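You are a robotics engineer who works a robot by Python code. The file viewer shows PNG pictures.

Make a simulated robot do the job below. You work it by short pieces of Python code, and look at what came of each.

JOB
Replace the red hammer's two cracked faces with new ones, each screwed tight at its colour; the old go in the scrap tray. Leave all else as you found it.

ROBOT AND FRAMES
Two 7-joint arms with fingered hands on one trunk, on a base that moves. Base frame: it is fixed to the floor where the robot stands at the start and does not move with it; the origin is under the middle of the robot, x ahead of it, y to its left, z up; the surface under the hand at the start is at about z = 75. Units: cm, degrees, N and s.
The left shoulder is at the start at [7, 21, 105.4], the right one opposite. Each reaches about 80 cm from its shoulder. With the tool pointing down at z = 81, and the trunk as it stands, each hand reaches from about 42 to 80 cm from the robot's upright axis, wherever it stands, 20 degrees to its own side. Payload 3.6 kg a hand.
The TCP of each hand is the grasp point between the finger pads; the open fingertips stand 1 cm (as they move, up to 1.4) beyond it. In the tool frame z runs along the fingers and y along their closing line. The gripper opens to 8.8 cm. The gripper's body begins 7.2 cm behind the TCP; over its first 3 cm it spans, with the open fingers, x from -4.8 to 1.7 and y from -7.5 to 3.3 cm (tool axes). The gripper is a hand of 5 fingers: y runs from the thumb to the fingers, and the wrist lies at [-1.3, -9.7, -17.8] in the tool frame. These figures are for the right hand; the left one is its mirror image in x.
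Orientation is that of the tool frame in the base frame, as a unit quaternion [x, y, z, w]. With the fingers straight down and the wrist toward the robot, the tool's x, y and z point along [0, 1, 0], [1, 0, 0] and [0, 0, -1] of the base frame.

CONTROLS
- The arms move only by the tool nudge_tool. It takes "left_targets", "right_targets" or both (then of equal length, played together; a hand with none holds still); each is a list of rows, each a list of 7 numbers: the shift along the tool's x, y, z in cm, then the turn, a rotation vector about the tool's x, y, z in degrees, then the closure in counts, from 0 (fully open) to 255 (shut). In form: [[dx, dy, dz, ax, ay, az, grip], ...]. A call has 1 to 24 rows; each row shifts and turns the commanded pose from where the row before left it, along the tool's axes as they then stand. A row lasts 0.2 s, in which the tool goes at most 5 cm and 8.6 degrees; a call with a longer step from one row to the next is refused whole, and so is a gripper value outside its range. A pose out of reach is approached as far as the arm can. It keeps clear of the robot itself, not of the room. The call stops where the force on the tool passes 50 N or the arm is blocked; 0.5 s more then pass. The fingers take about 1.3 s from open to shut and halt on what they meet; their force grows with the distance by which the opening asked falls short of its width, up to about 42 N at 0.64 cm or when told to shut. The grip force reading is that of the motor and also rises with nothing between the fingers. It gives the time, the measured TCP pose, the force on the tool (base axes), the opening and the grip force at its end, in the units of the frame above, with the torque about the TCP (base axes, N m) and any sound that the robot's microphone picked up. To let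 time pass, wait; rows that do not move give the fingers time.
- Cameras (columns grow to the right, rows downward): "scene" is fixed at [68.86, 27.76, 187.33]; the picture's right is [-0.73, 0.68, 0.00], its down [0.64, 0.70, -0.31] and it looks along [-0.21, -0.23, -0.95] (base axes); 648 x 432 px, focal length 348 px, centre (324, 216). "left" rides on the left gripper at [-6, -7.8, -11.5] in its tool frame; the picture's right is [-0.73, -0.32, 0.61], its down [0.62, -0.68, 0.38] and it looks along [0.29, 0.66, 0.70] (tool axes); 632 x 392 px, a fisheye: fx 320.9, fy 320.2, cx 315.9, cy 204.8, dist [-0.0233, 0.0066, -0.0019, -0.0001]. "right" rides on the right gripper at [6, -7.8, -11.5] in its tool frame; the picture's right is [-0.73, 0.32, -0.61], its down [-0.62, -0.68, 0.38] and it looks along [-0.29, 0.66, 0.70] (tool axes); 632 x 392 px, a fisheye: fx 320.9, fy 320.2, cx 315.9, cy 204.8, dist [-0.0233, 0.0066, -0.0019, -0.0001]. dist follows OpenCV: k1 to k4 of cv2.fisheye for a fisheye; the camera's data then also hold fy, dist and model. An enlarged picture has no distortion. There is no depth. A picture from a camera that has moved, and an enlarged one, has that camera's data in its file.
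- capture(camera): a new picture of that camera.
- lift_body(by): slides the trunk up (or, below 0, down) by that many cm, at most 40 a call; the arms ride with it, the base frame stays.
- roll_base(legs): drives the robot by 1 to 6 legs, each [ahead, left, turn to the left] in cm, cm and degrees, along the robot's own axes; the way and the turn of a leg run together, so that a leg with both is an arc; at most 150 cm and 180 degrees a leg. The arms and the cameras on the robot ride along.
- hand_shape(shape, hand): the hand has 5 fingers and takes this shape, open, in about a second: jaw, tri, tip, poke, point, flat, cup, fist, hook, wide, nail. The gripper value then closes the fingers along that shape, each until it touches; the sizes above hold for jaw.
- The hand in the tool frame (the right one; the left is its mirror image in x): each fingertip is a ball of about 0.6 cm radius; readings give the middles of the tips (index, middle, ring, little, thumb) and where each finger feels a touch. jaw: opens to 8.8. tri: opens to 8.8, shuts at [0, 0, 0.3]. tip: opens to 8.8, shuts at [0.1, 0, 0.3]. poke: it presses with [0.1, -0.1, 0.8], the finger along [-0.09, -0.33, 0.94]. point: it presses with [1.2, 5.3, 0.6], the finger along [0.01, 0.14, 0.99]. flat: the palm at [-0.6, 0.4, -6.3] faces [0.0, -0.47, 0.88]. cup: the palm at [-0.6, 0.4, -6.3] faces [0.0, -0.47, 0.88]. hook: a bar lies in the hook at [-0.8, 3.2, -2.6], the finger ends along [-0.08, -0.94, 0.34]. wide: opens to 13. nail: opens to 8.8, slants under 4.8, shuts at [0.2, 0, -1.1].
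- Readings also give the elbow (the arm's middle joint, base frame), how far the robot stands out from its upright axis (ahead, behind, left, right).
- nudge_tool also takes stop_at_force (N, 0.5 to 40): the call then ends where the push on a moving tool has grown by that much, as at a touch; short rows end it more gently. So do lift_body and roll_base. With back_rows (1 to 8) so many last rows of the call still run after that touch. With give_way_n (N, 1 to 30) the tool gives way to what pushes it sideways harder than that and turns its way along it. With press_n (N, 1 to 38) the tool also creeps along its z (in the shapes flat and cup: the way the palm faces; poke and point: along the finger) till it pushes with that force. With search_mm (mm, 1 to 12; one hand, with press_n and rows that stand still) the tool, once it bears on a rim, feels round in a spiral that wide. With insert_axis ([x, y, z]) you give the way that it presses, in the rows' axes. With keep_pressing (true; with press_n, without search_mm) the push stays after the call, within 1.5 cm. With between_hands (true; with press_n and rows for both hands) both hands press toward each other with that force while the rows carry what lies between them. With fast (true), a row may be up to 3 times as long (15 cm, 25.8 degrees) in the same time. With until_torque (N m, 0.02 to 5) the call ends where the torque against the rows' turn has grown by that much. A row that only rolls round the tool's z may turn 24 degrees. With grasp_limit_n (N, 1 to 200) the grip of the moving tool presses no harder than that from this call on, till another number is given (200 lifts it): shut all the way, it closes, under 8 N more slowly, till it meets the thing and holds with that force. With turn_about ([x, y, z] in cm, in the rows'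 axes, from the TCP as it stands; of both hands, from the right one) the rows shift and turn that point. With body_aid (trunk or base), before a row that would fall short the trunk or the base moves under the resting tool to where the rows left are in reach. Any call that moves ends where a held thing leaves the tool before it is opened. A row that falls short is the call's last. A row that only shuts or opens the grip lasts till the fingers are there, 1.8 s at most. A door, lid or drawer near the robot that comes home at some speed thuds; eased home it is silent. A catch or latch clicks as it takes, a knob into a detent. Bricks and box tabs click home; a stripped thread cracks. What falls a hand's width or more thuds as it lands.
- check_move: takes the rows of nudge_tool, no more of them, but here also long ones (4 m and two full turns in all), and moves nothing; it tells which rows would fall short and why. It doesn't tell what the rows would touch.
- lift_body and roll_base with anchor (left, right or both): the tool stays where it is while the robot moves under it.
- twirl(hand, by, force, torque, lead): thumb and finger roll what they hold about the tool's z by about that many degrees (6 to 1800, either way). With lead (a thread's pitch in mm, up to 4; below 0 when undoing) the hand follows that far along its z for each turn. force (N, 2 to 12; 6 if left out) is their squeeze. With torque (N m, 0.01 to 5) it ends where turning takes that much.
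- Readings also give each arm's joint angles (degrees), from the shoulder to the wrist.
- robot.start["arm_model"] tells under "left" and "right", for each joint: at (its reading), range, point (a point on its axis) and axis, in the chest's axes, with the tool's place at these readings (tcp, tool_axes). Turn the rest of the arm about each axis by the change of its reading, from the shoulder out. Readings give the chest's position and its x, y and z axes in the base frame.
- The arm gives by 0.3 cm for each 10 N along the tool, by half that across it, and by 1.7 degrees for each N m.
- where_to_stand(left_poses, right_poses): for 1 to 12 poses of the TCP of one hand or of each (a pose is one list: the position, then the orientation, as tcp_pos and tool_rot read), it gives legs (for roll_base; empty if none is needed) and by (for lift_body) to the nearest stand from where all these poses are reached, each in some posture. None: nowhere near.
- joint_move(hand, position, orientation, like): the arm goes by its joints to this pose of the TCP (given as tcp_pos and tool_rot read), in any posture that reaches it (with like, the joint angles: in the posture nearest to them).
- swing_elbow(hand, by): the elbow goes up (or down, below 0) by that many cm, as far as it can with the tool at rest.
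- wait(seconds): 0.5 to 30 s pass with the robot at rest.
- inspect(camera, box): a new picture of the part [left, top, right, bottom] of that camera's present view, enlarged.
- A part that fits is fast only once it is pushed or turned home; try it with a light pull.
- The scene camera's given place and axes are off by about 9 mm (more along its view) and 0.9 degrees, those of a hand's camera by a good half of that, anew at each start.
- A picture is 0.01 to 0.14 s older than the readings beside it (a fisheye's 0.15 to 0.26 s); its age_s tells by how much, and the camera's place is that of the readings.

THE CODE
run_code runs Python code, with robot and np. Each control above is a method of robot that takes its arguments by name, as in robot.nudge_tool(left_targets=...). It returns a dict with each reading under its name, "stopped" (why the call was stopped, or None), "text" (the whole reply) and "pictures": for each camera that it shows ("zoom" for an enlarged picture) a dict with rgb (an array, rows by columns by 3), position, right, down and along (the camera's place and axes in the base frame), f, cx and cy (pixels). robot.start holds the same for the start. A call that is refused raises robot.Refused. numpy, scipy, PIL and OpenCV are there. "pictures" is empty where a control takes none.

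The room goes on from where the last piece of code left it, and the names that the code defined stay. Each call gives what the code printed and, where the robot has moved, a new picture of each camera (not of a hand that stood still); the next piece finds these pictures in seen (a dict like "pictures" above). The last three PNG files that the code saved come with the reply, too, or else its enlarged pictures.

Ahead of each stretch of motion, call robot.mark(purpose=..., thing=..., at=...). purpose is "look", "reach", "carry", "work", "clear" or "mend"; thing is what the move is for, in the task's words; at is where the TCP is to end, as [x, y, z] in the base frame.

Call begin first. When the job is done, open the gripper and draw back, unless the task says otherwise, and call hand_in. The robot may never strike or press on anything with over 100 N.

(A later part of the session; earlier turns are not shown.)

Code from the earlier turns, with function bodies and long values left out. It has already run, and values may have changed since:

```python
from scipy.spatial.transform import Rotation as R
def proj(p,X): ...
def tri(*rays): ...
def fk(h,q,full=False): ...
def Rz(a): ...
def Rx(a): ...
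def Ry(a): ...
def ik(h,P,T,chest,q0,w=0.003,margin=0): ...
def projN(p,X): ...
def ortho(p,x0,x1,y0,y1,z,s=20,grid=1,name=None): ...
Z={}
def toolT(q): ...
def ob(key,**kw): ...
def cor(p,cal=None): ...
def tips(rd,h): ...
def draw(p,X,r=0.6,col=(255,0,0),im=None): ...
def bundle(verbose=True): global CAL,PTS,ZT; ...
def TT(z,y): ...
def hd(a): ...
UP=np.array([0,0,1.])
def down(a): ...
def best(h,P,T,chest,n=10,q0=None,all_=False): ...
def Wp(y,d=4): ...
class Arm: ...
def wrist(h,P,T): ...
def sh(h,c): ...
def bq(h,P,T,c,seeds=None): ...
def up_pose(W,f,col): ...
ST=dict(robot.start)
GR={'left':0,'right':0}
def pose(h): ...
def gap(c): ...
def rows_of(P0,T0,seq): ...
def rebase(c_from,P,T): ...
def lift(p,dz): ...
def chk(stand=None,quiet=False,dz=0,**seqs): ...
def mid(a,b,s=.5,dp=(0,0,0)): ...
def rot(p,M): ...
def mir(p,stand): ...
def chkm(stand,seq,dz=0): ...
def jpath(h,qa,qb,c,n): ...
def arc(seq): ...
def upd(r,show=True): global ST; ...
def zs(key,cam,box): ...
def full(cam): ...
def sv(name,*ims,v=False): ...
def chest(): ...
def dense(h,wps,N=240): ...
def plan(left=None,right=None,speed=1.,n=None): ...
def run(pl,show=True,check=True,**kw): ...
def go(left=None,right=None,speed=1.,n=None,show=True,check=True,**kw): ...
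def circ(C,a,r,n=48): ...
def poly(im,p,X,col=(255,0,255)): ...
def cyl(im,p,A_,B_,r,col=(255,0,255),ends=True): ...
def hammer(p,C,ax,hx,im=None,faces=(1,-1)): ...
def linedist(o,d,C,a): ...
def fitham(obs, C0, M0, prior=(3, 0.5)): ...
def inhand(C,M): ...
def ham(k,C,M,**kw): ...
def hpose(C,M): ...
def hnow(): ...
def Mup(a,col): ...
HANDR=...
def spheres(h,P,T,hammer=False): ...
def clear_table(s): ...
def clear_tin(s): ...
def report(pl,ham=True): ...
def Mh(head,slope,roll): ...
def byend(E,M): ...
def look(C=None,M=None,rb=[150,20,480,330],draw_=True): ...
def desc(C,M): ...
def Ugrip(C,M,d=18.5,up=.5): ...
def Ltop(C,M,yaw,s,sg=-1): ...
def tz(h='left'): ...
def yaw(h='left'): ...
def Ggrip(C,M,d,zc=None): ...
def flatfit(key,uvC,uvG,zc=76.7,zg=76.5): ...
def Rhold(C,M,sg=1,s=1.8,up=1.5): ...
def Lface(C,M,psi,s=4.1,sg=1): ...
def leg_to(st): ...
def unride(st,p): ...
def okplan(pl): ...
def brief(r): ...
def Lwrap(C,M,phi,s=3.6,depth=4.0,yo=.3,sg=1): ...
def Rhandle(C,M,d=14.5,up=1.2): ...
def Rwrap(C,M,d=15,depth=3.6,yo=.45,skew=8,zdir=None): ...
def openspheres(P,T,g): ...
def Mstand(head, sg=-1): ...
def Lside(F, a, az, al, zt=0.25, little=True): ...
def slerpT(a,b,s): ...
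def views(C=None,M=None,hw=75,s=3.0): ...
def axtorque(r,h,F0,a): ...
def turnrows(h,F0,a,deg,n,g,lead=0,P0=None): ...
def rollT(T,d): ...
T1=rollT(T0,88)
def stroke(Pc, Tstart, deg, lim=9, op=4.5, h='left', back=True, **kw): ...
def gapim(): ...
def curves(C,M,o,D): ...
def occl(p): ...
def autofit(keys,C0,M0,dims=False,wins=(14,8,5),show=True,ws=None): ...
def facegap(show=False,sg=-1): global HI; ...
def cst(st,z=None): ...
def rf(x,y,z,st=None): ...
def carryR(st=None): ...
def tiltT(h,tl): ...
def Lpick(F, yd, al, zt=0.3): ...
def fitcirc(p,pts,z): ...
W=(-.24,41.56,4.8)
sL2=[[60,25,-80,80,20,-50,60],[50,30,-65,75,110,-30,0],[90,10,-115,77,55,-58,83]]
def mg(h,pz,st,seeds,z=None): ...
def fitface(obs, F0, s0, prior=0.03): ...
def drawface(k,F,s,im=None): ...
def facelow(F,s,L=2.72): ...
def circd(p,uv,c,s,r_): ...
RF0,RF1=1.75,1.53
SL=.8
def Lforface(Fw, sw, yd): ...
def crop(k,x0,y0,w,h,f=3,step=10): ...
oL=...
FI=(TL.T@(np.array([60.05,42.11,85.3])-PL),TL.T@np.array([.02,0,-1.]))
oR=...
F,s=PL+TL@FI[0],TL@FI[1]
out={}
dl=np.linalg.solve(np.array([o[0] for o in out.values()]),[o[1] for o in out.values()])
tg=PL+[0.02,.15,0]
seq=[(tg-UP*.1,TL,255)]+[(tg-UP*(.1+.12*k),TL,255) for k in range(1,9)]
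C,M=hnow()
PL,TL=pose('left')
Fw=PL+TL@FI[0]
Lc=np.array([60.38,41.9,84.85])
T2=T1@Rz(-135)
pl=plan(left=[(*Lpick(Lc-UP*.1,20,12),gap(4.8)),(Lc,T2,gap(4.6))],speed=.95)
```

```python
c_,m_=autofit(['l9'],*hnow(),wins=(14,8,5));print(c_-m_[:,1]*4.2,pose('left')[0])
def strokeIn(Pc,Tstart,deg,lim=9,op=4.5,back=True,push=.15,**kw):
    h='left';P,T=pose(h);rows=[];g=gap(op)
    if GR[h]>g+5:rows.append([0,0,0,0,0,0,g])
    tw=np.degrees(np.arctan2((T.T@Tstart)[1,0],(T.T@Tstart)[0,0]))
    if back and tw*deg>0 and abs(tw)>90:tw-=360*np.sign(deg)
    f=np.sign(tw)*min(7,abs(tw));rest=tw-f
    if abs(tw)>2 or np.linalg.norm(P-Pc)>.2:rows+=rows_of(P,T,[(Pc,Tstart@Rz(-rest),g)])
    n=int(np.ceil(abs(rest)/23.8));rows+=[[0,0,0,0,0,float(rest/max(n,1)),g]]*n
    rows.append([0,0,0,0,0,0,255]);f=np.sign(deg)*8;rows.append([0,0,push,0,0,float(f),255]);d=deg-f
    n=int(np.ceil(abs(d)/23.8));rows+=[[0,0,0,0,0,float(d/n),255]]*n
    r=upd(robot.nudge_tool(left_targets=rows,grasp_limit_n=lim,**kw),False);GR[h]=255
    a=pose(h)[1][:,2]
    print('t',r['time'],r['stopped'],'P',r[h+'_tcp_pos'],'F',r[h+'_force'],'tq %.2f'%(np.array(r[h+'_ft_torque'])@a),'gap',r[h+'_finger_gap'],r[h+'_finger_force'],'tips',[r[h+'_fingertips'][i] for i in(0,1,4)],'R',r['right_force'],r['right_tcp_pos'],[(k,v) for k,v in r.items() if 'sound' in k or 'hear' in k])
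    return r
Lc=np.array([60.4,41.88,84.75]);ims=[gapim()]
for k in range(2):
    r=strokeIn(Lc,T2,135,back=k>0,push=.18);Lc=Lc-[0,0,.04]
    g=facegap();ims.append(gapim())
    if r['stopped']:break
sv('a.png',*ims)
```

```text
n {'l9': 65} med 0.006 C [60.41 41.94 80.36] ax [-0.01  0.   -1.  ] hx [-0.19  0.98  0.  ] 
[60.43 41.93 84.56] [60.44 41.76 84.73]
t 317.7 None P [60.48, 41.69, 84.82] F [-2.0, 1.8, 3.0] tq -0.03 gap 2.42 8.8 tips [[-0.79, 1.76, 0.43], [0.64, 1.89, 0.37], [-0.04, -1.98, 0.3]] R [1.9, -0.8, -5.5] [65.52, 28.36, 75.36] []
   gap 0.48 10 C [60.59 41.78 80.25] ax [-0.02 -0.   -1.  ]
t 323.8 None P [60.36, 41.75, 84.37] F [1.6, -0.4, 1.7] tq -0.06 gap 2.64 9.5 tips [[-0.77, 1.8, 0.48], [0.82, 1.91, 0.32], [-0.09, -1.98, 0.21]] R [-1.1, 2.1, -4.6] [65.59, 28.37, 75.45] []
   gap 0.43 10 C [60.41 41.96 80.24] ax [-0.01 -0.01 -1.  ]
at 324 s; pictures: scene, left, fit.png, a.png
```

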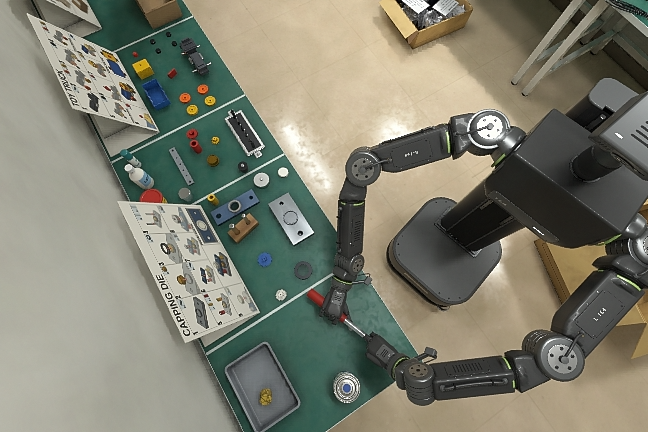

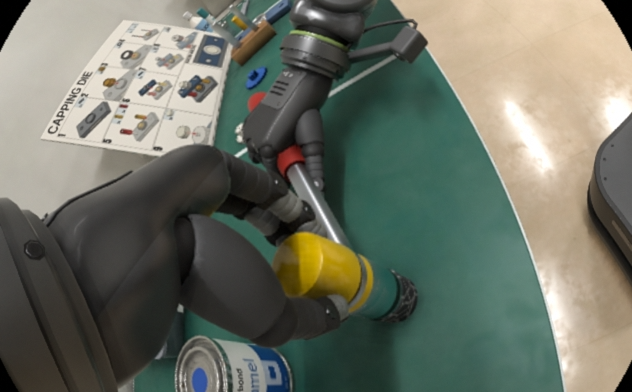

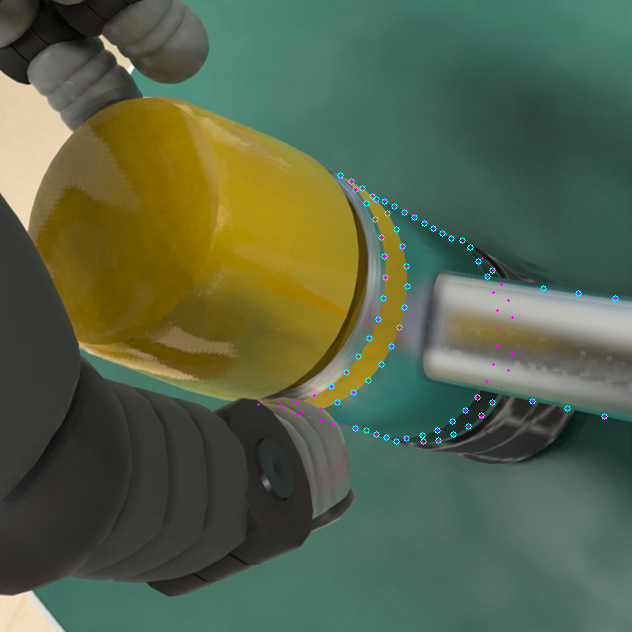

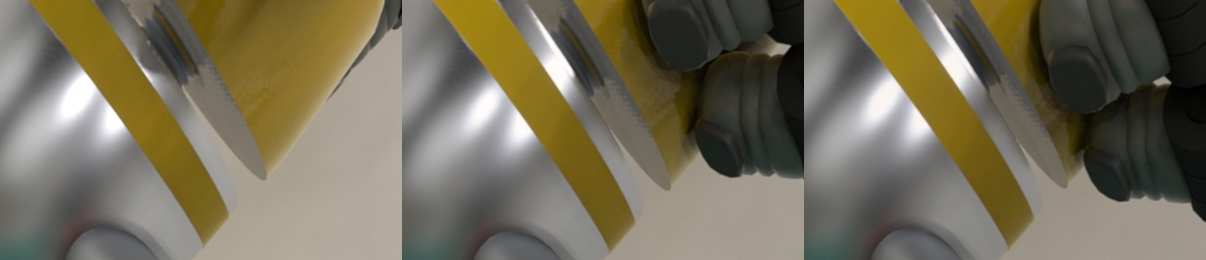

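```python
ims=[]
for k in range(11):
    C,M=hnow();Fz=C-M[:,1]*(2.4+g+1.65);Lc=np.array([Fz[0]*.5+30.2,Fz[1]*.5+20.96,Fz[2]-.0])
    kw=dict(until_torque=.13) if g<.13 else {}
    r=strokeIn(Lc,T2,135,push=.08,lim=9 if g>=.13 else 16,**kw)
    g=facegap();ims.append(gapim())
    tq=np.array(r['left_ft_torque'])@pose('left')[1][:,2]
    if r['stopped'] or abs(tq)>.12 or np.linalg.norm(r['left_force'])>7:break
sv('a.png',*ims[-3:])
```

```text
t 329.7 None P [60.52, 42.1, 84.76] F [3.7, -5.1, -1.1] tq -0.09 gap 2.33 9.0 tips [[-0.83, 1.92, 0.41], [0.79, 1.76, 0.37], [-0.05, -2.05, 0.21]] R [-3.2, 5.0, -3.3] [65.41, 28.54, 75.5] []
   gap 0.40 9 C [60.09 42.09 80.31] ax [ 0.   -0.01 -1.  ]
t 336.3 None P [60.21, 41.9, 84.61] F [3.8, -2.6, 0.6] tq -0.05 gap 2.66 8.7 tips [[-0.82, 2.11, 0.32], [0.74, 1.73, 0.31], [-0.13, -1.9, 0.14]] R [-2.9, 2.2, -3.6] [65.32, 28.46, 75.57] []
   gap 0.35 8 C [59.79 41.91 80.4 ] ax [ 0.01  0.   -1.  ]
t 342.9 None P [60.09, 41.91, 84.71] F [2.9, -2.9, -0.1] tq -0.05 gap 2.51 8.7 tips [[-0.82, 1.94, 0.41], [0.74, 1.73, 0.31], [0.0, -1.97, 0.21]] R [-2.5, 2.7, -4.3] [65.32, 28.5, 75.45] []
   gap 0.30 9 C [59.84 41.94 80.43] ax [ 0.02  0.03 -1.  ]
t 349.1 None P [60.06, 41.94, 84.66] F [3.9, -2.6, 0.9] tq -0.05 gap 2.68 8.9 tips [[-0.8, 1.95, 0.2], [0.82, 1.68, 0.3], [0.0, -1.97, 0.21]] R [-3.3, 3.6, -4.8] [65.36, 28.53, 75.56] []
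   gap 0.26 8 C [59.78 41.93 80.35] ax [ 0. -0. -1.]
t 355.2 None P [60.25, 42.05, 84.54] F [3.8, -1.4, 1.1] tq -0.04 gap 2.61 9.1 tips [[-0.71, 2.03, 0.38], [0.82, 1.68, 0.3], [0.0, -1.97, 0.21]] R [-4.3, 1.5, -5.5] [65.36, 28.52, 75.56] []
   gap 0.21 9 C [59.75 41.9  80.32] ax [ 0.01 -0.01 -1.  ]
t 361.1 None P [59.98, 41.9, 84.55] F [3.5, -0.9, 0.0] tq -0.06 gap 2.64 8.6 tips [[-0.62, 2.04, 0.37], [0.64, 1.84, 0.39], [0.09, -1.99, 0.16]] R [-3.2, 1.2, -4.6] [65.38, 28.5, 75.58] []
   gap 0.16 8 C [59.92 41.83 80.22] ax [ 0.01 -0.01 -1.  ]
t 367.0 None P [59.96, 41.83, 84.26] F [1.7, 0.1, -0.1] tq -0.06 gap 2.78 8.2 tips [[-0.83, 2.04, 0.26], [0.76, 1.86, 0.34], [-0.01, -1.98, 0.17]] R [-4.0, 0.2, -5.9] [65.4, 28.48, 75.6] []
   gap 0.12 8 C [59.79 41.83 80.35] ax [ 0. -0. -1.]
t 372.8 None P [60.21, 41.84, 84.52] F [2.2, -3.0, 1.2] tq -0.01 gap 2.33 15.9 tips [[-0.8, 1.92, 0.36], [0.87, 1.74, 0.33], [-0.01, -1.98, 0.17]] R [-2.7, 3.0, -4.1] [65.35, 28.41, 75.61] []
   gap 0.07 9 C [60.03 41.8  80.25] ax [-0.   -0.01 -1.  ]
t 379.2 stopped in row 16 (left hand): the torque grew by the amount asked; the commanded pose is now the measured one P [60.43, 41.9, 84.27] F [0.9, -1.6, -0.9] tq -0.23 gap 2.44 16.4 tips [[-0.75, 1.93, 0.42], [0.77, 1.64, 0.26], [-0.38, -2.03, 0.23]] R [-2.0, 1.4, -4.2] [65.3, 28.59, 75.49] []
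   gap 0.03 9 C [60.03 41.95 80.26] ax [-0.01 -0.   -1.  ]
at 379 s; pictures: scene, a.png
```

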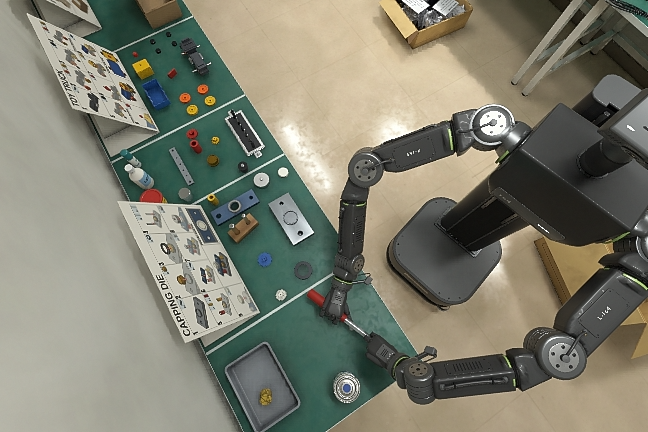

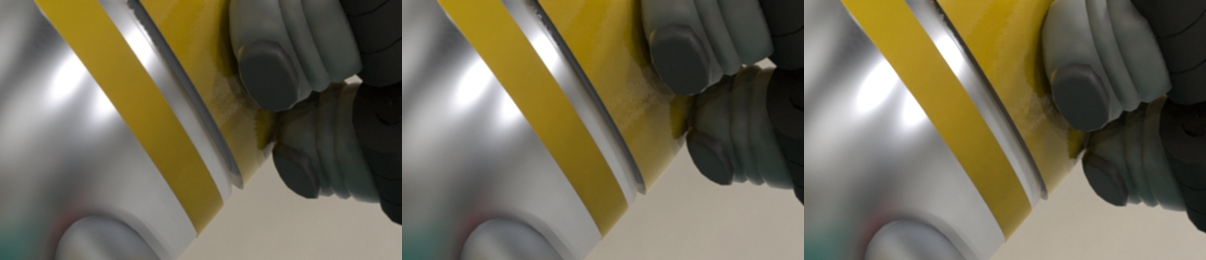

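```python
r=upd(robot.nudge_tool(left_targets=[[0,0,0,0,0,0,gap(5)]]),False);GR['left']=gap(5)
g=facegap();zs('l9','left',[300,220,450,370]);C,M=autofit(['r9','l9'],*hnow(),wins=(12,8,5));HI=inhand(C,M)
Fp=C-M[:,1]*3.85;print(Fp,pose('left')[0],np.degrees(np.arctan2(*pose('left')[1][1::-1,1])))
Ls=Lside(Fp,-M[:,1],hd(-62),72,zt=.3)
pl=plan(left=[(*Lpick(Fp+UP*.4,-25,22),gap(5.2)),(*Lpick(Fp+UP*.2,12,52),gap(5)),(*Ls,gap(4.6))],speed=.95);print(len(pl['left']),okplan(pl))
robot.mark(purpose='reach',thing='new yellow face',at=list(map(float,Ls[0])))
r=run(pl);print(pose('left')[0]-Ls[0],tips(ST,'left')[[0,1,4]])
zs('r9','right',[110,0,290,6]);zs('l9','left',[230,200,410,380]);C,M=autofit(['r9','l9'],C,M,wins=(12,8,5));print(C-M[:,1]*3.85)
```

```text
gap 0.03 9 C [60.18 41.8  80.3 ] ax [-0.01 -0.   -1.  ]
n {'r9': 70, 'l9': 90} med 0.008 C [60.01 41.76 80.3 ] ax [-0.02 -0.01 -1.  ] hx [-0.2   0.98 -0.  ] 
[60.07 41.77 84.15] [60.42 41.88 84.31] -82.43281195530761
19 every row is in reach
t 386.7 stopped: None
   right_touch [[0.91, 1.99, -5.41], [-0.88, -1.12, -5.22], [-2.22, -1.54, -5.53], [-3.54, -0.83, -4.55], [4.1, 0.96, -4.95]]
   left joints allow a turn about the tool's z of [100.0, -160.0]
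   stops so far 1, the hardest at 52 N
  left [59.89 42.05 84.35] F [0.9, 0.5, 0.3] M [0.02, 0.03, 0.0] gap 4.59 gf 0.0 q [29, 18, -52, 87, -14, -25, 129]
  right [65.25 28.41 75.45] F [-0.6, 0.5, -4.2] M [-0.22, -0.2, 0.01] gap 0.23 gf 41.8 q [66, 39, -111, 73, 123, 25, -40]
[-0.04  0.02  0.11] [[62.61 42.94 84.85]
 [62.41 43.34 83.5 ]
 [57.46 40.39 84.27]]
n {'r9': 80, 'l9': 19} med 0.005 C [60.18 41.84 80.3 ] ax [-0.01 -0.01 -1.  ] hx [-0.17  0.99 -0.  ] 
[60.23 41.86 84.15]
at 387 s; pictures: scene, left, fit.png
```

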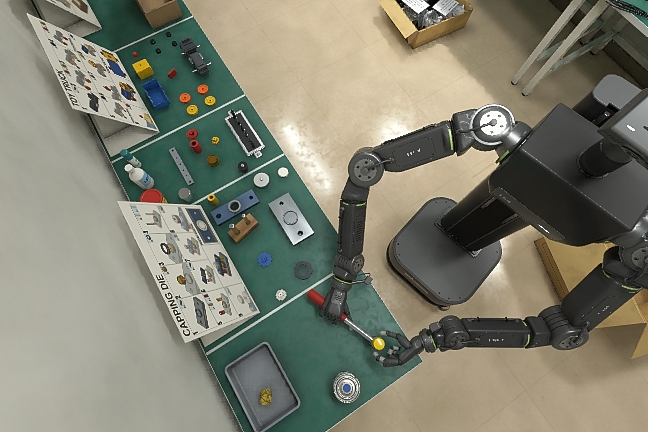

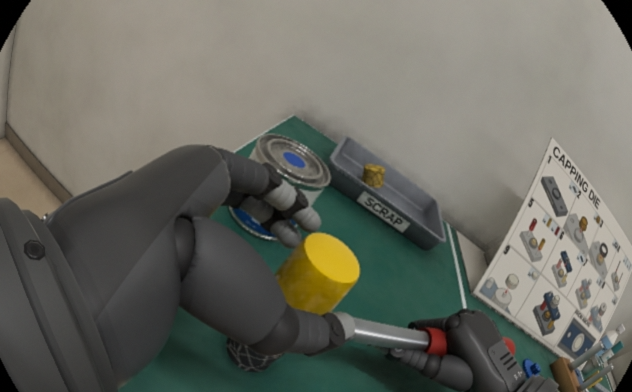

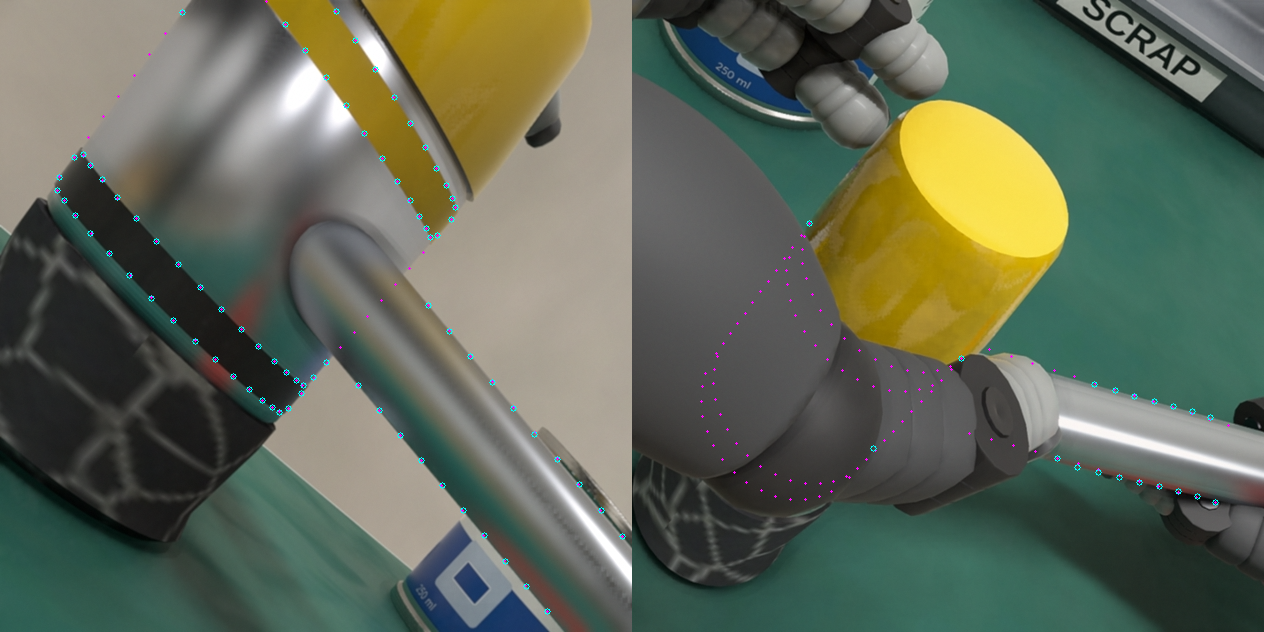

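```python
robot.mark(purpose='work',thing='new yellow face',at=list(map(float,pose('left')[0])))
r=upd(robot.nudge_tool(left_targets=[[0,0,0,0,0,0,255],[0,0,0,0,0,0,255]],grasp_limit_n=200));GR['left']=255
tp=tips(ST,'left');F0=(tp[4]+(tp[0]+tp[1])/2)/2;print(F0,r['left_fingertips'])
L0=pose('left')
if np.linalg.norm(r['left_force'])<6:
    r=run({'left':turnrows('left',F0,UP,-36,14,255)},until_torque=.42)
    print('turned',np.degrees(R.from_matrix(pose('left')[1]@L0[1].T).as_rotvec()),'tq L %.2f R %.2f'%(axtorque(r,'left',F0,UP),axtorque(r,'right',F0,UP)),r['left_fingertips'])
    print([l for l in r['text'].split('\n') if 'sound' in l or 'heard' in l])
sv('a.png',gapim(),zs('s8','scene',[362,330,398,360]))
```

```text
t 388.5 stopped: None
   left_mean force [0.19, -0.2, 0.46]
   left_touch [[-0.67, 1.67, 0.27], [0.81, 1.81, 0.37], None, None, [-0.04, -1.44, 0.22]]
   right_mean force [-0.28, 0.13, -4.8]
   right_touch [[0.9, 1.99, -5.47], [-0.86, -1.01, -5.2], [-2.26, -1.47, -5.61], [-3.67, -0.72, -4.59], [4.06, 1.02, -4.9]]
   left joints allow a turn about the tool's z of [100.0, -160.0]
   stops so far 1, the hardest at 52 N
  left [59.9  42.02 84.33] F [1.8, -0.3, 1.1] M [0.03, -0.06, -0.05] gap 2.1 gf 41.8 q [29, 18, -52, 87, -14, -25, 129]
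  right [65.27 28.42 75.44] F [-0.6, 1.3, -4.7] M [-0.32, -0.16, 0.02] gap 0.22 gf 42.1 q [66, 39, -111, 73, 124, 25, -40]
[60.11 41.83 84.32] [[-0.69, 1.84, 0.3], [0.68, 2.11, 0.29], [2.11, -0.6, -5.12], [3.03, -0.53, -5.61], [-0.15, -1.78, 0.21]]
t 392.1 stopped: stopped in row 10 (left hand): the torque grew by the amount asked; the commanded pose is now the measured one
   left_touch [[-0.77, 1.46, 0.29], [0.89, 1.69, 0.37], None, None, [-0.12, -1.62, 0.15]]
   right_touch [[0.85, 1.97, -5.48], [-0.84, -1.04, -5.31], [-2.17, -1.43, -5.59], [-3.57, -0.75, -4.59], [4.19, 1.04, -4.91]]
   left joints allow a turn about the tool's z of [60.0, -40.0]
   stops so far 1, the hardest at 52 N
   stopped in row 10 (left hand) the torque grew by the amount asked; the commanded pose is now the measured one
  left [60.04 41.99 84.32] F [1.5, -0.7, 0.7] M [0.01, -0.06, 0.22] gap 1.95 gf 42.0 q [49, 27, -76, 76, 8, -2, 128]
  right [65.24 28.38 75.54] F [-1.0, 0.6, -6.4] M [-0.33, -0.26, -0.12] gap 0.22 gf 41.4 q [66, 39, -111, 74, 124, 26, -41]
STOPPED stopped in row 10 (left hand): the torque grew by the amount asked; the commanded pose is now the measured one
turned [  0.04   0.16 -19.52] tq L 0.22 R -0.22 [[-0.81, 1.79, 0.3], [0.82, 1.97, 0.23], [2.07, -0.3, -5.49], [3.07, -0.53, -5.9], [-0.06, -1.91, 0.34]]
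[]
at 392 s; pictures: scene, left, a.png
```

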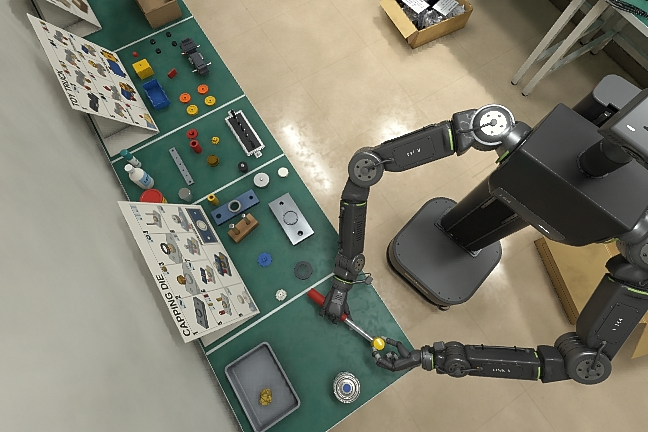

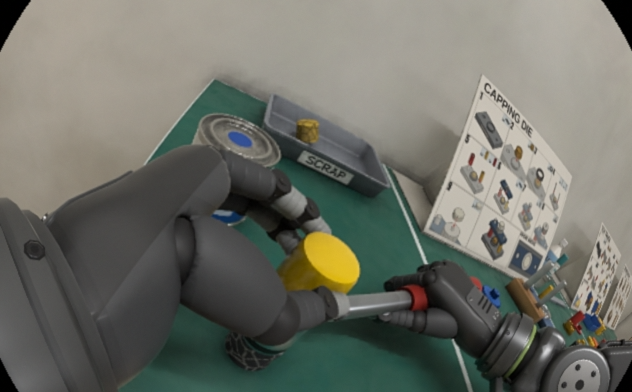

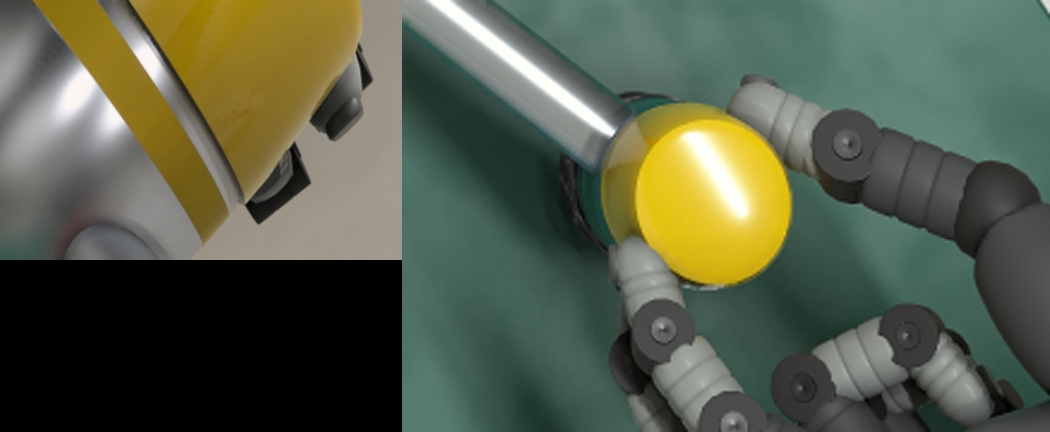

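```python
def snug(a,F0,goal=.46,step=3.5,maxn=4):
    L1=pose('left');tot=0
    for k in range(maxn):
        d=step*(1.5 if k==0 else 1);seq=turnrows('left',F0,a,-(tot+d),1,255,P0=L1);P0=turnrows('left',F0,a,-tot,1,255,P0=L1)[0] if k else L1;tot+=d
        rows=rows_of(P0[0],P0[1],[(*mid(P0[:2],seq[0][:2],.5)[:2],255),seq[0]])
        r=upd(robot.nudge_tool(left_targets=rows),False)
        tl,tr=axtorque(r,'left',F0,a),axtorque(r,'right',F0,a)
        print('cmd %.1f'%tot,'turned %.1f'%(np.degrees(R.from_matrix(pose('left')[1]@L1[1].T).as_rotvec())@a),'tq %.2f %.2f'%(tl,tr),r['left_force'],[r['left_fingertips'][i] for i in(0,1,4)],r['stopped'],[l for l in r['text'].split('\n') if 'sound' in l or 'heard' in l])
        if tl>=goal or r['stopped']:break
    return r
r=snug(UP,F0)
```

```text
cmd 5.2 turned -4.5 tq 0.55 -0.59 [2.2, -1.1, 1.9] [[-0.82, 1.74, 0.35], [0.92, 1.9, 0.18], [-0.06, -1.91, 0.34]] None []
at 393 s; pictures: scene, left
```

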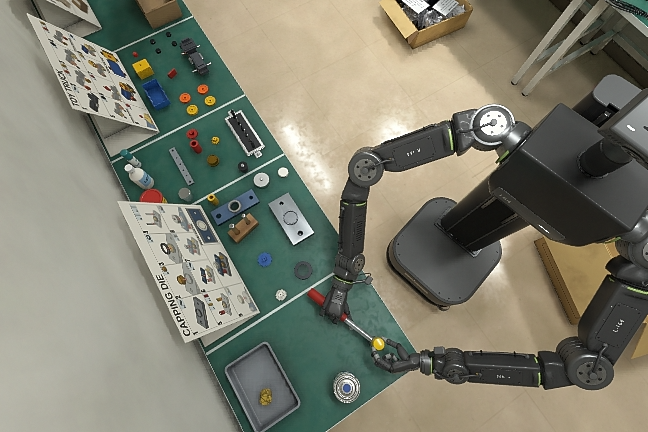

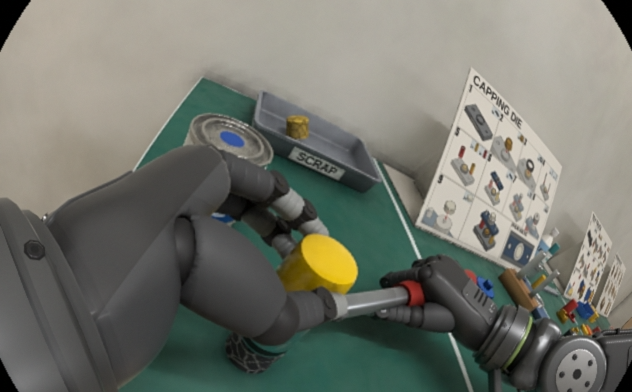

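```python
PL0=pose('left')[0]
robot.mark(purpose='clear',thing='new yellow face',at=[58,56,92])
r=upd(robot.nudge_tool(left_targets=[[0,0,0,0,0,0,gap(5.2)]]));GR['left']=gap(5.2);print(pose('left')[0]-PL0)
zs('r9','right',[110,0,290,6]);C,M=autofit(['r9'],*hnow(),wins=(12,8,5));HI=inhand(C,M);print(HI)
sRB=[[-6,15,-30,91,127,-13,60],[0,10,-20,80,130,-35,110],[10,10,-20,80,-50,35,-70],[20,20,-30,80,160,-40,90]]
for Cb in([60.2,42,80.3],[59,38,80.3]):
  for th in(-25,-10,5,20):
    Rb=hpose(np.array(Cb),Mstand(th,1));sp=spheres('right',*Rb)[[2,3,4,5,6,9,10,11,12]]
    print(Cb,th,Rb[0].round(1),'table',round(clear_table(sp)[0],1),bq('right',*Rb,chest(),sRB)[:3])
```

```text
t 394.6 stopped: None
   left_mean force [0.76, -0.01, 0.99]
   right_mean force [-0.38, -0.19, -5.44]
   right_touch [[0.88, 1.98, -5.45], [-0.82, -0.99, -5.36], [-2.25, -1.59, -5.55], [-3.57, -0.72, -4.59], [4.16, 0.97, -4.97]]
   left joints allow a turn about the tool's z of [50.0, -40.0]
   stops so far 1, the hardest at 52 N
  left [60.03 42.06 84.22] F [0.2, 0.5, 0.3] M [-0.01, -0.01, 0.01] gap 5.3 gf 0.0 q [55, 27, -84, 72, 11, 6, 130]
  right [65.38 28.46 75.5 ] F [0.3, -0.1, -4.3] M [-0.23, -0.21, 0.02] gap 0.22 gf 41.9 q [66, 40, -111, 74, 123, 25, -40]
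[ 0.06 -0.12 -0.09]
n {'r9': 81} med 0.004 C [60.02 41.74 80.3 ] ax [-0.01 -0.   -1.  ] hx [-0.16  0.99 -0.  ] 
(array([13.69,  4.95, -4.02]), array([[ 0.93,  0.1 ,  0.35],
       [ 0.34, -0.55, -0.76],
       [ 0.12,  0.83, -0.55]]))
[60.2, 42, 80.3] -25 [48.9 50.8 85.1] table 3.0 [(15, [2, -5, -24, 72, -31, 37, -157], [12.0, 25.0, 85.0]), (14, [1, -9, -18, 72, 138, -39, 29], [11.0, 27.0, 85.0]), (14, [1, -9, -18, 72, 138, -39, 29], [11.0, 27.0, 85.0])]
[60.2, 42, 80.3] -10 [47.  47.6 85.1] table 3.4 [(29, [5, 9, -31, 75, -31, 44, -143], [14.0, 18.0, 85.0]), (25, [2, 2, -21, 75, 134, -49, 45], [12.0, 21.0, 85.0]), (25, [2, 2, -21, 75, 134, -49, 45], [12.0, 21.0, 85.0])]
[60.2, 42, 80.3] 5 [46.  44.  85.1] table 1.6 [(25, [13, 20, -40, 71, -24, 56, -136], [18.0, 13.0, 88.0]), (19, [8, 12, -25, 72, 137, -62, 54], [16.0, 16.0, 86.0]), (19, [8, 12, -25, 72, 137, -62, 54], [16.0, 16.0, 86.0])]
[60.2, 42, 80.3] 20 [46.  40.2 85.1] table -3.6 [(8, [29, 28, -60, 60, -11, 73, -136], [24.0, 10.0, 91.0]), (3, [19, 19, -35, 60, 145, -78, 56], [21.0, 13.0, 89.0]), (3, [19, 19, -35, 60, 145, -78, 56], [21.0, 13.0, 89.0])]
[59, 38, 80.3] -25 [47.7 46.8 85.1] table 3.3 [(19, [-2, 0, -22, 79, -32, 37, -153], [10.0, 22.0, 85.0]), (18, [-4, -5, -16, 79, 136, -40, 34], [9.0, 24.0, 85.0]), (18, [-4, -5, -16, 79, 136, -40, 34], [9.0, 24.0, 85.0])]
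[59, 38, 80.3] -10 [45.8 43.6 85.1] table 3.8 [(32, [1, 14, -28, 80, -31, 46, -140], [12.0, 15.0, 86.0]), (29, [-2, 6, -18, 80, 134, -51, 48], [10.0, 19.0, 85.0]), (29, [-2, 6, -18, 80, 134, -51, 48], [10.0, 19.0, 85.0])]
[59, 38, 80.3] 5 [44.8 40.  85.1] table 2.1 [(23, [10, 26, -38, 75, -23, 58, -136], [17.0, 10.0, 88.0]), (17, [4, 16, -22, 75, 138, -64, 55], [14.0, 14.0, 86.0]), (17, [4, 16, -22, 75, 138, -64, 55], [14.0, 14.0, 86.0])]
[59, 38, 80.3] 20 [44.8 36.2 85.1] table -3.2 [(6, [26, 33, -60, 64, -9, 75, -136], [23.0, 7.0, 92.0]), (1, [16, 25, -33, 64, 147, -80, 57], [19.0, 10.0, 89.0]), (1, [16, 25, -33, 64, 147, -80, 57], [19.0, 10.0, 89.0])]
at 395 s; pictures: scene, left, fit.png
```

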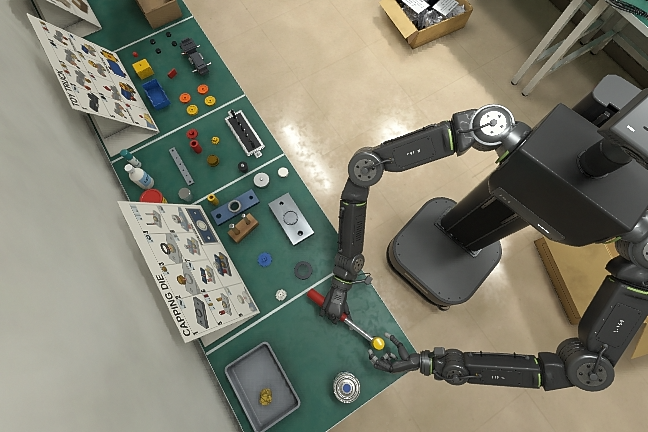

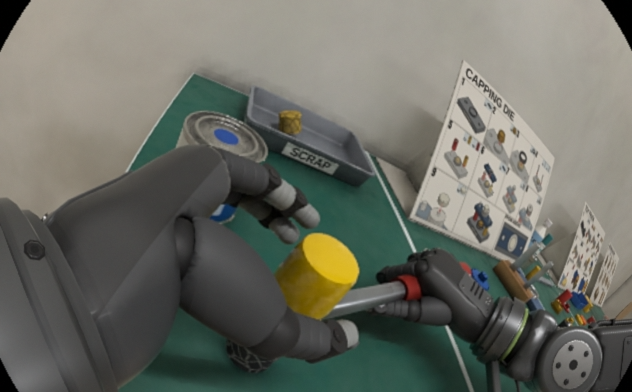

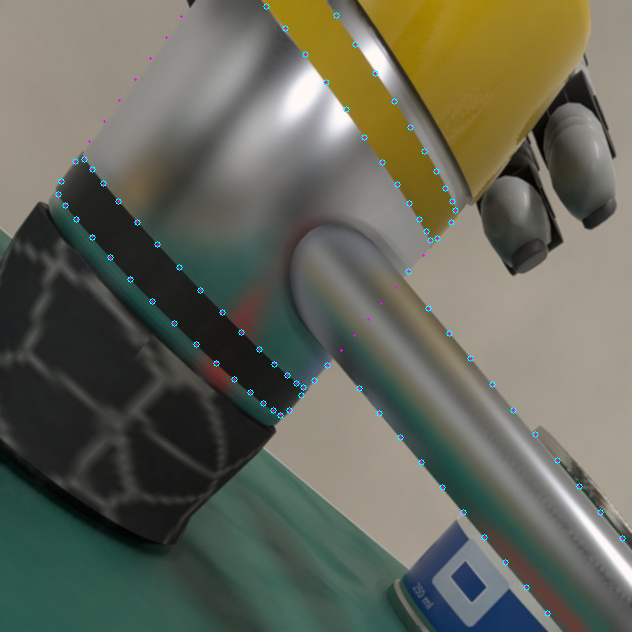

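```python
HOOK=np.array([[.8,3,-3.2,.9],[-3.6,2.4,-3.6,.9],[-1.4,3,-3,.9],[.8,.6,-2.7,.8],[-3.6,.3,-3,.8],[-1.4,.2,-2.9,.8],[5.9,2.3,-3,.8],[4.2,0,-5,1.1],[2.5,-2,-7.5,1.7]])
HOOK=np.vstack([HOOK,HANDR[[5,6,9,10,11,12]]])
TRI=np.array([[0,3,.3,.7],[0,-3,.3,.7],[-3.4,1.2,-3.9,.7],[-2.2,1.6,-3.4,.7],[.8,4,-3,.9],[-.8,4,-3,.9],[0,-3.8,-2,1.],[0,-3.5,-6,1.6]]);TRI=np.vstack([TRI,HANDR[[5,6,9,10,11,12]]])
def spheres(h,P,T,hammer=False):
    s=(HOOK if h=='right' else TRI).copy()
    if h=='left':s[:,0]*=-1
    s[:,:3]=P+s[:,:3]@T.T
    if hammer:
        C=P+T@HI[0];M=T@HI[1]
        hs=[[*(C+M[:,1]*t),1.75] for t in(-3.6,-2,0,2,3.6)]+[[*(C-M[:,0]*t),1.35] for t in(12,16,20,23.7)]+[[*(C-M[:,0]*t),.8] for t in(3,5,7,9)]
        s=np.vstack([s,hs])
    return s
Cb=np.array([60.,40.5,80.3]);Mb=Mstand(-5,1);Rb=hpose(Cb,Mb)
SR=spheres('right',*Rb);SR=np.vstack([SR,spheres('right',*Rb,True)[-8:]])
def dd(Lq):
    SL_=spheres('left',*Lq);return round((np.linalg.norm(SL_[:,None,:3]-SR[None,:,:3],axis=2)-SL_[:,None,3]-SR[None,:,3]).min(),1)
print([(az,dd(Lside(Cb+UP*3.8,UP,hd(az),72)),mg('left',Lside(Cb+UP*3.8,UP,hd(az),72),W,sL2)) for az in(-105,-95,-80,-62)],[(y,dd(Lpick(Cb+UP*3.9,y,0))) for y in(-83,-30,10,55)])
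PR,TR=pose('right');PL,TL=pose('left')
rv=R.from_matrix(Rb[1]@TR.T).as_rotvec();ang=np.linalg.norm(rv);axv=rv/ang
if (R.from_rotvec(axv*ang/2).as_matrix()@TR@HI[1])[2,0]<0:axv,ang=-axv,2*np.pi-ang
print(axv,np.degrees(ang))
Ts=lambda s:R.from_rotvec(axv*ang*s).as_matrix()@TR
Rh=hpose(Cb+UP*1.2,Mb)
wr=[(PR+[-1.5,.5,5],Ts(.06),255),(np.array([57,33,87.]),Ts(.3),255),(np.array([49.5,39,89.]),Ts(.55),255),(np.array([46,43.5,88.]),Ts(.8),255),(*Rh,255)]
Ls=Lside(Cb+UP*3.8,UP,hd(-97),72,zt=.3);Lp=(Ls[0]-Ls[1][:,2]*6+UP*1.2,Ls[1])
plR=plan(right=wr,speed=.95);n=len(plR['right'])
l1=plan(left=[(PL-TL[:,2]*10+[0,2,0],TL,gap(6))],n=4)['left'];last=l1[-1]
pl={'right':[(PR,TR,255)]*3+plR['right'],'left':l1+[last]*(n-7)+[(*mid(last[:2],Lp,(k+1)/6)[:2],gap(6)) for k in range(6)]}
report(pl)
print(chk(quiet=True,right=pl['right'][1::2]+[pl['right'][-1]],left=pl['left'][1::2]+[pl['left'][-1]]))
```

```text
[(-105, np.float64(2.3), 33), (-95, np.float64(2.3), 40), (-80, np.float64(2.4), 46), (-62, np.float64(2.2), 37)] [(-83, np.float64(3.9)), (-30, np.float64(2.6)), (10, np.float64(2.5)), (55, np.float64(3.4))]
[ 0.68  0.73 -0.01] 179.49764813844692
rows 28
table [-0.  -0.  -0.   2.8  7.2  8.5  9.2  9.4  9.3  9.1  8.7  8.3  7.9  7.5  7.1  6.7  6.6  6.9  7.4  6.6  6.1  5.4  4.6  4.   3.8  3.9  2.2  1.2]
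tin   [ 6.7  8.2  9.   9.4 10.4 11.3 11.3 11.3 11.3 11.3 11.3 11.3 11.3 11.3 11.3 11.3 11.3 11.3 11.3 11.3 11.3 11.3 10.5  9.6  9.   8.6  8.1  7.4]
hands [ 1.2  4.3  8.   9.6  9.3  8.7  9.   9.9 11.1 12.3 13.4 14.4 15.1 15.7 16.1 15.6 14.8 14.1 13.5 12.9 12.5 12.1 10.7  9.4  7.9  6.4  5.2  4.3]
every row is in reach
at 395 s; pictures: scene
```

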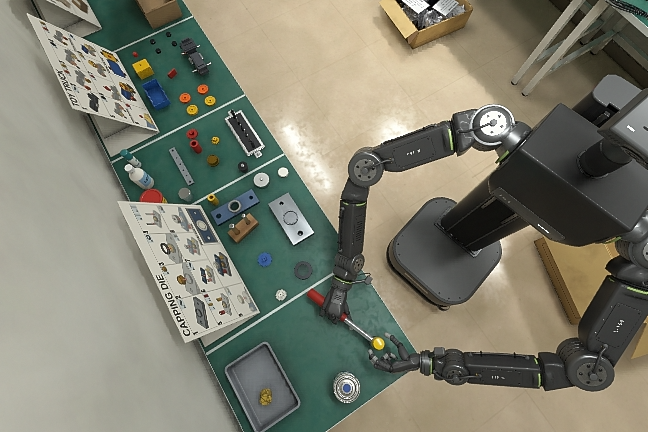

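```python
robot.mark(purpose='carry',thing='red hammer',at=list(map(float,Rh[0])))
r=run(pl);print(r['right_fingertips'],pose('right')[0]-Rh[0])
zs('r9','right',[110,0,290,6]);zs('r11','right',[70,0,220,90])
Lp_=full('left');C,M=hnow();u,v=projN(cor(Lp_),C+M[:,1]*1.5).astype(int);zs('l9','left',[u-65,min(v,326)-65,u+65,min(v,326)+65])
C,M=autofit(['r9','l9'],C,M,wins=(20,12,8,5));HI=inhand(C,M);print(HI)
```

```text
t 401.8 stopped: None
   right_touch [[0.85, 1.98, -5.51], [-0.94, -1.07, -5.48], [-2.24, -1.58, -5.63], [-3.63, -0.82, -4.52], [4.07, 1.0, -4.97]]
   left joints allow a turn about the tool's z of [40.0, -30.0]
   right joints allow a turn about the tool's z of [50.0, -40.0]
   stops so far 1, the hardest at 52 N
  left [60.69 46.55 87.3 ] F [0.4, 0.8, 0.1] M [0.01, 0.0, -0.02] gap 5.95 gf 0.1 q [70, 30, -100, 67, 13, 25, 140]
  right [46.17 45.02 86.26] F [0.5, 0.3, -4.0] M [0.17, 0.21, 0.0] gap 0.22 gf 41.9 q [4, 14, -28, 84, 142, -45, 49]
[[0.74, -0.51, -4.54], [-0.82, -1.4, -5.32], [-2.08, -1.81, -5.59], [-3.65, -0.82, -4.3], [5.91, 2.39, -3.13]] [-0.19  0.1   0.  ]
n {'r9': 40, 'l9': 14} med 0.02 C [59.78 40.64 81.43] ax [-0.04 -0.04  1.  ] hx [ 1.   -0.06  0.04] 
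(array([13.62,  5.11, -4.01]), array([[ 0.92,  0.08,  0.38],
       [ 0.35, -0.6 , -0.72],
       [ 0.17,  0.79, -0.58]]))
at 402 s; pictures: scene, right, left, fit.png
```

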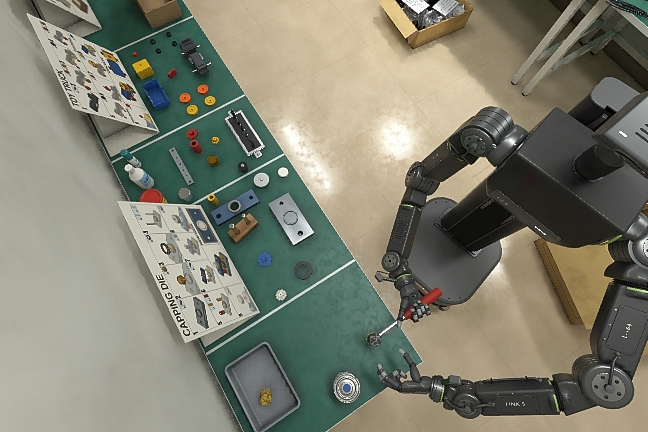

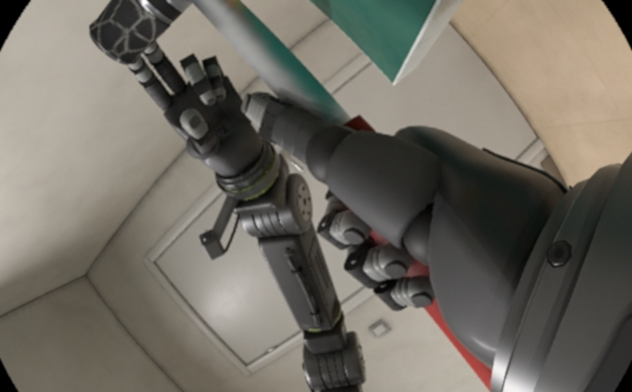

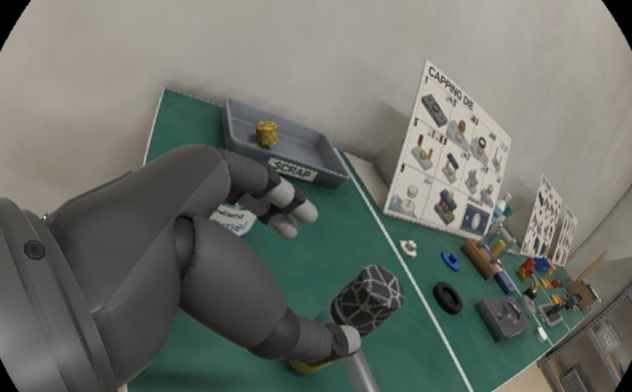

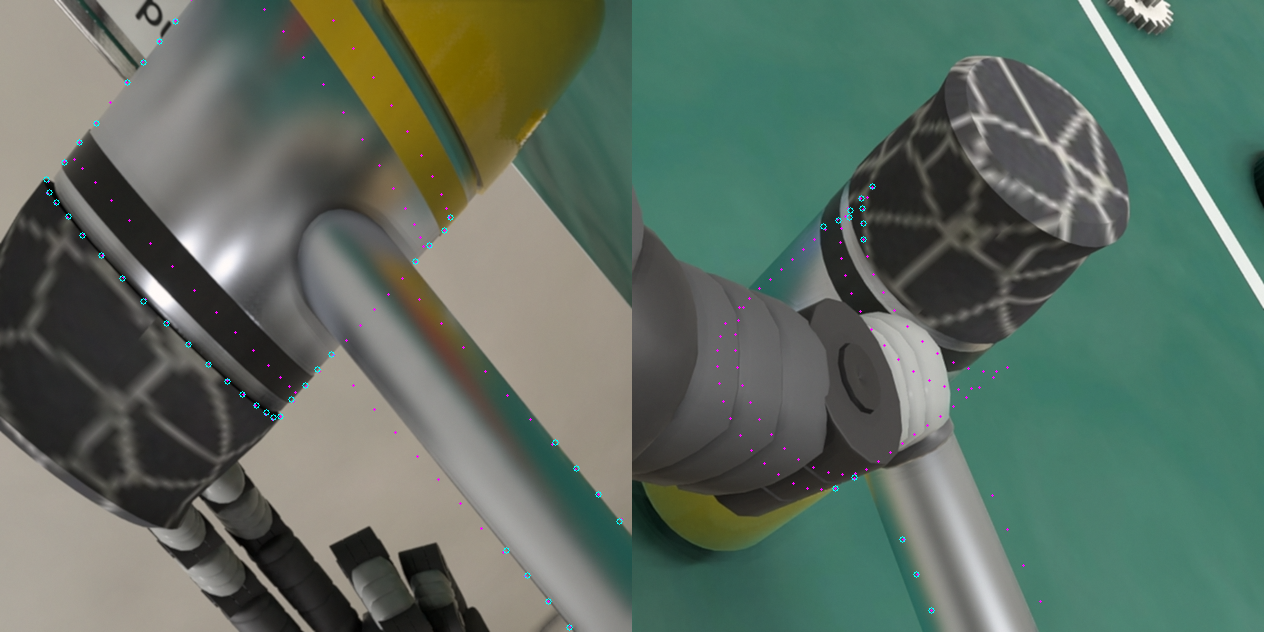

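```python
C0=C-M[:,1]*.35
Ca,Ma=autofit(['r9'],C0,M,wins=(20,14,10,6,4))
C,M=autofit(['r9','l9'],Ca,Ma,wins=(14,8,5));HI=inhand(C,M);print(HI)
```

```text
n {'r9': 84} med 0.005 C [59.81 40.66 81.03] ax [ 0.02 -0.    1.  ] hx [ 0.99 -0.1  -0.02] 
n {'r9': 85, 'l9': 18} med 0.007 C [59.81 40.66 81.03] ax [ 0.02 -0.01  1.  ] hx [ 1.   -0.08 -0.02] 
(array([13.6 ,  5.36, -4.32]), array([[ 0.93,  0.12,  0.36],
       [ 0.36, -0.55, -0.75],
       [ 0.11,  0.83, -0.55]]))
at 402 s; pictures: fit.png
```

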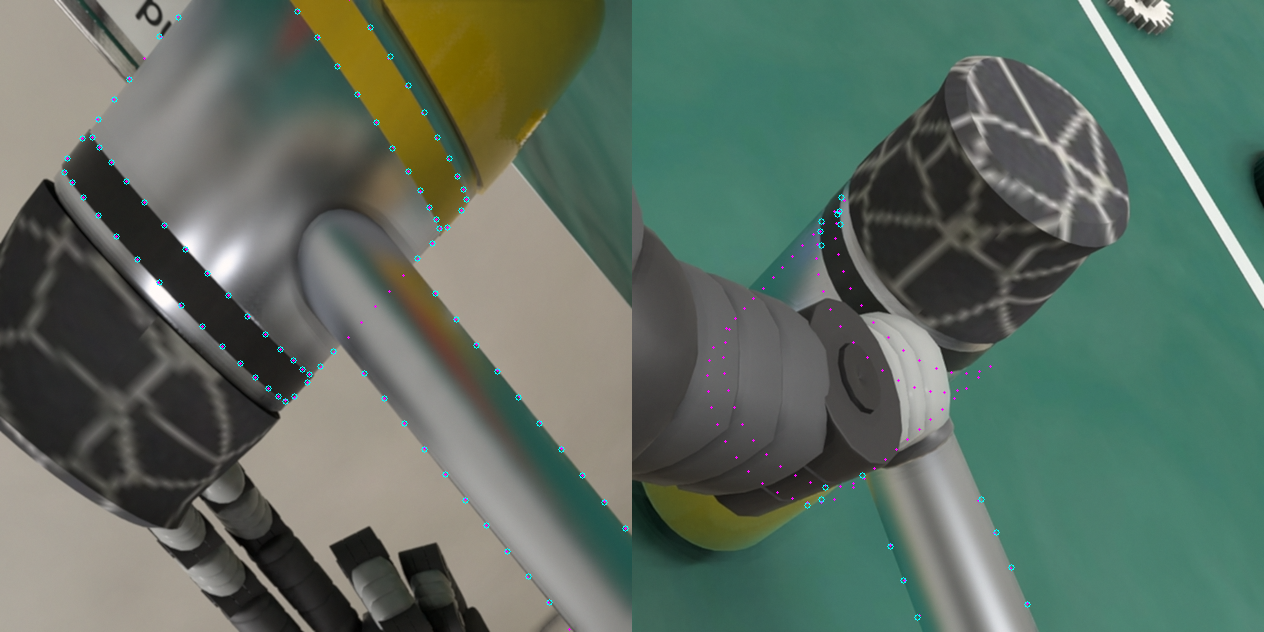

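```python
for d in([.3,0,0],[.25,.15,.1]):
    Cl,Ml=autofit(['l9'],C+d,M,wins=(12,8,5))
zs('s8','scene',[355,320,430,360]);Cs,Ms=fitham([('s8','shaft',[])],C,M) if False else (C,M)
sv('a.png',ham('s8',C,M))
```

```text
n {'l9': 39} med 0.007 C [60.   40.68 81.24] ax [ 0.03 -0.04  1.  ] hx [ 0.99 -0.14 -0.04] 
n {'l9': 39} med 0.007 C [60.02 40.65 81.22] ax [ 0.03 -0.03  1.  ] hx [ 0.99 -0.14 -0.03]
at 402 s; pictures: fit.png, a.png
```

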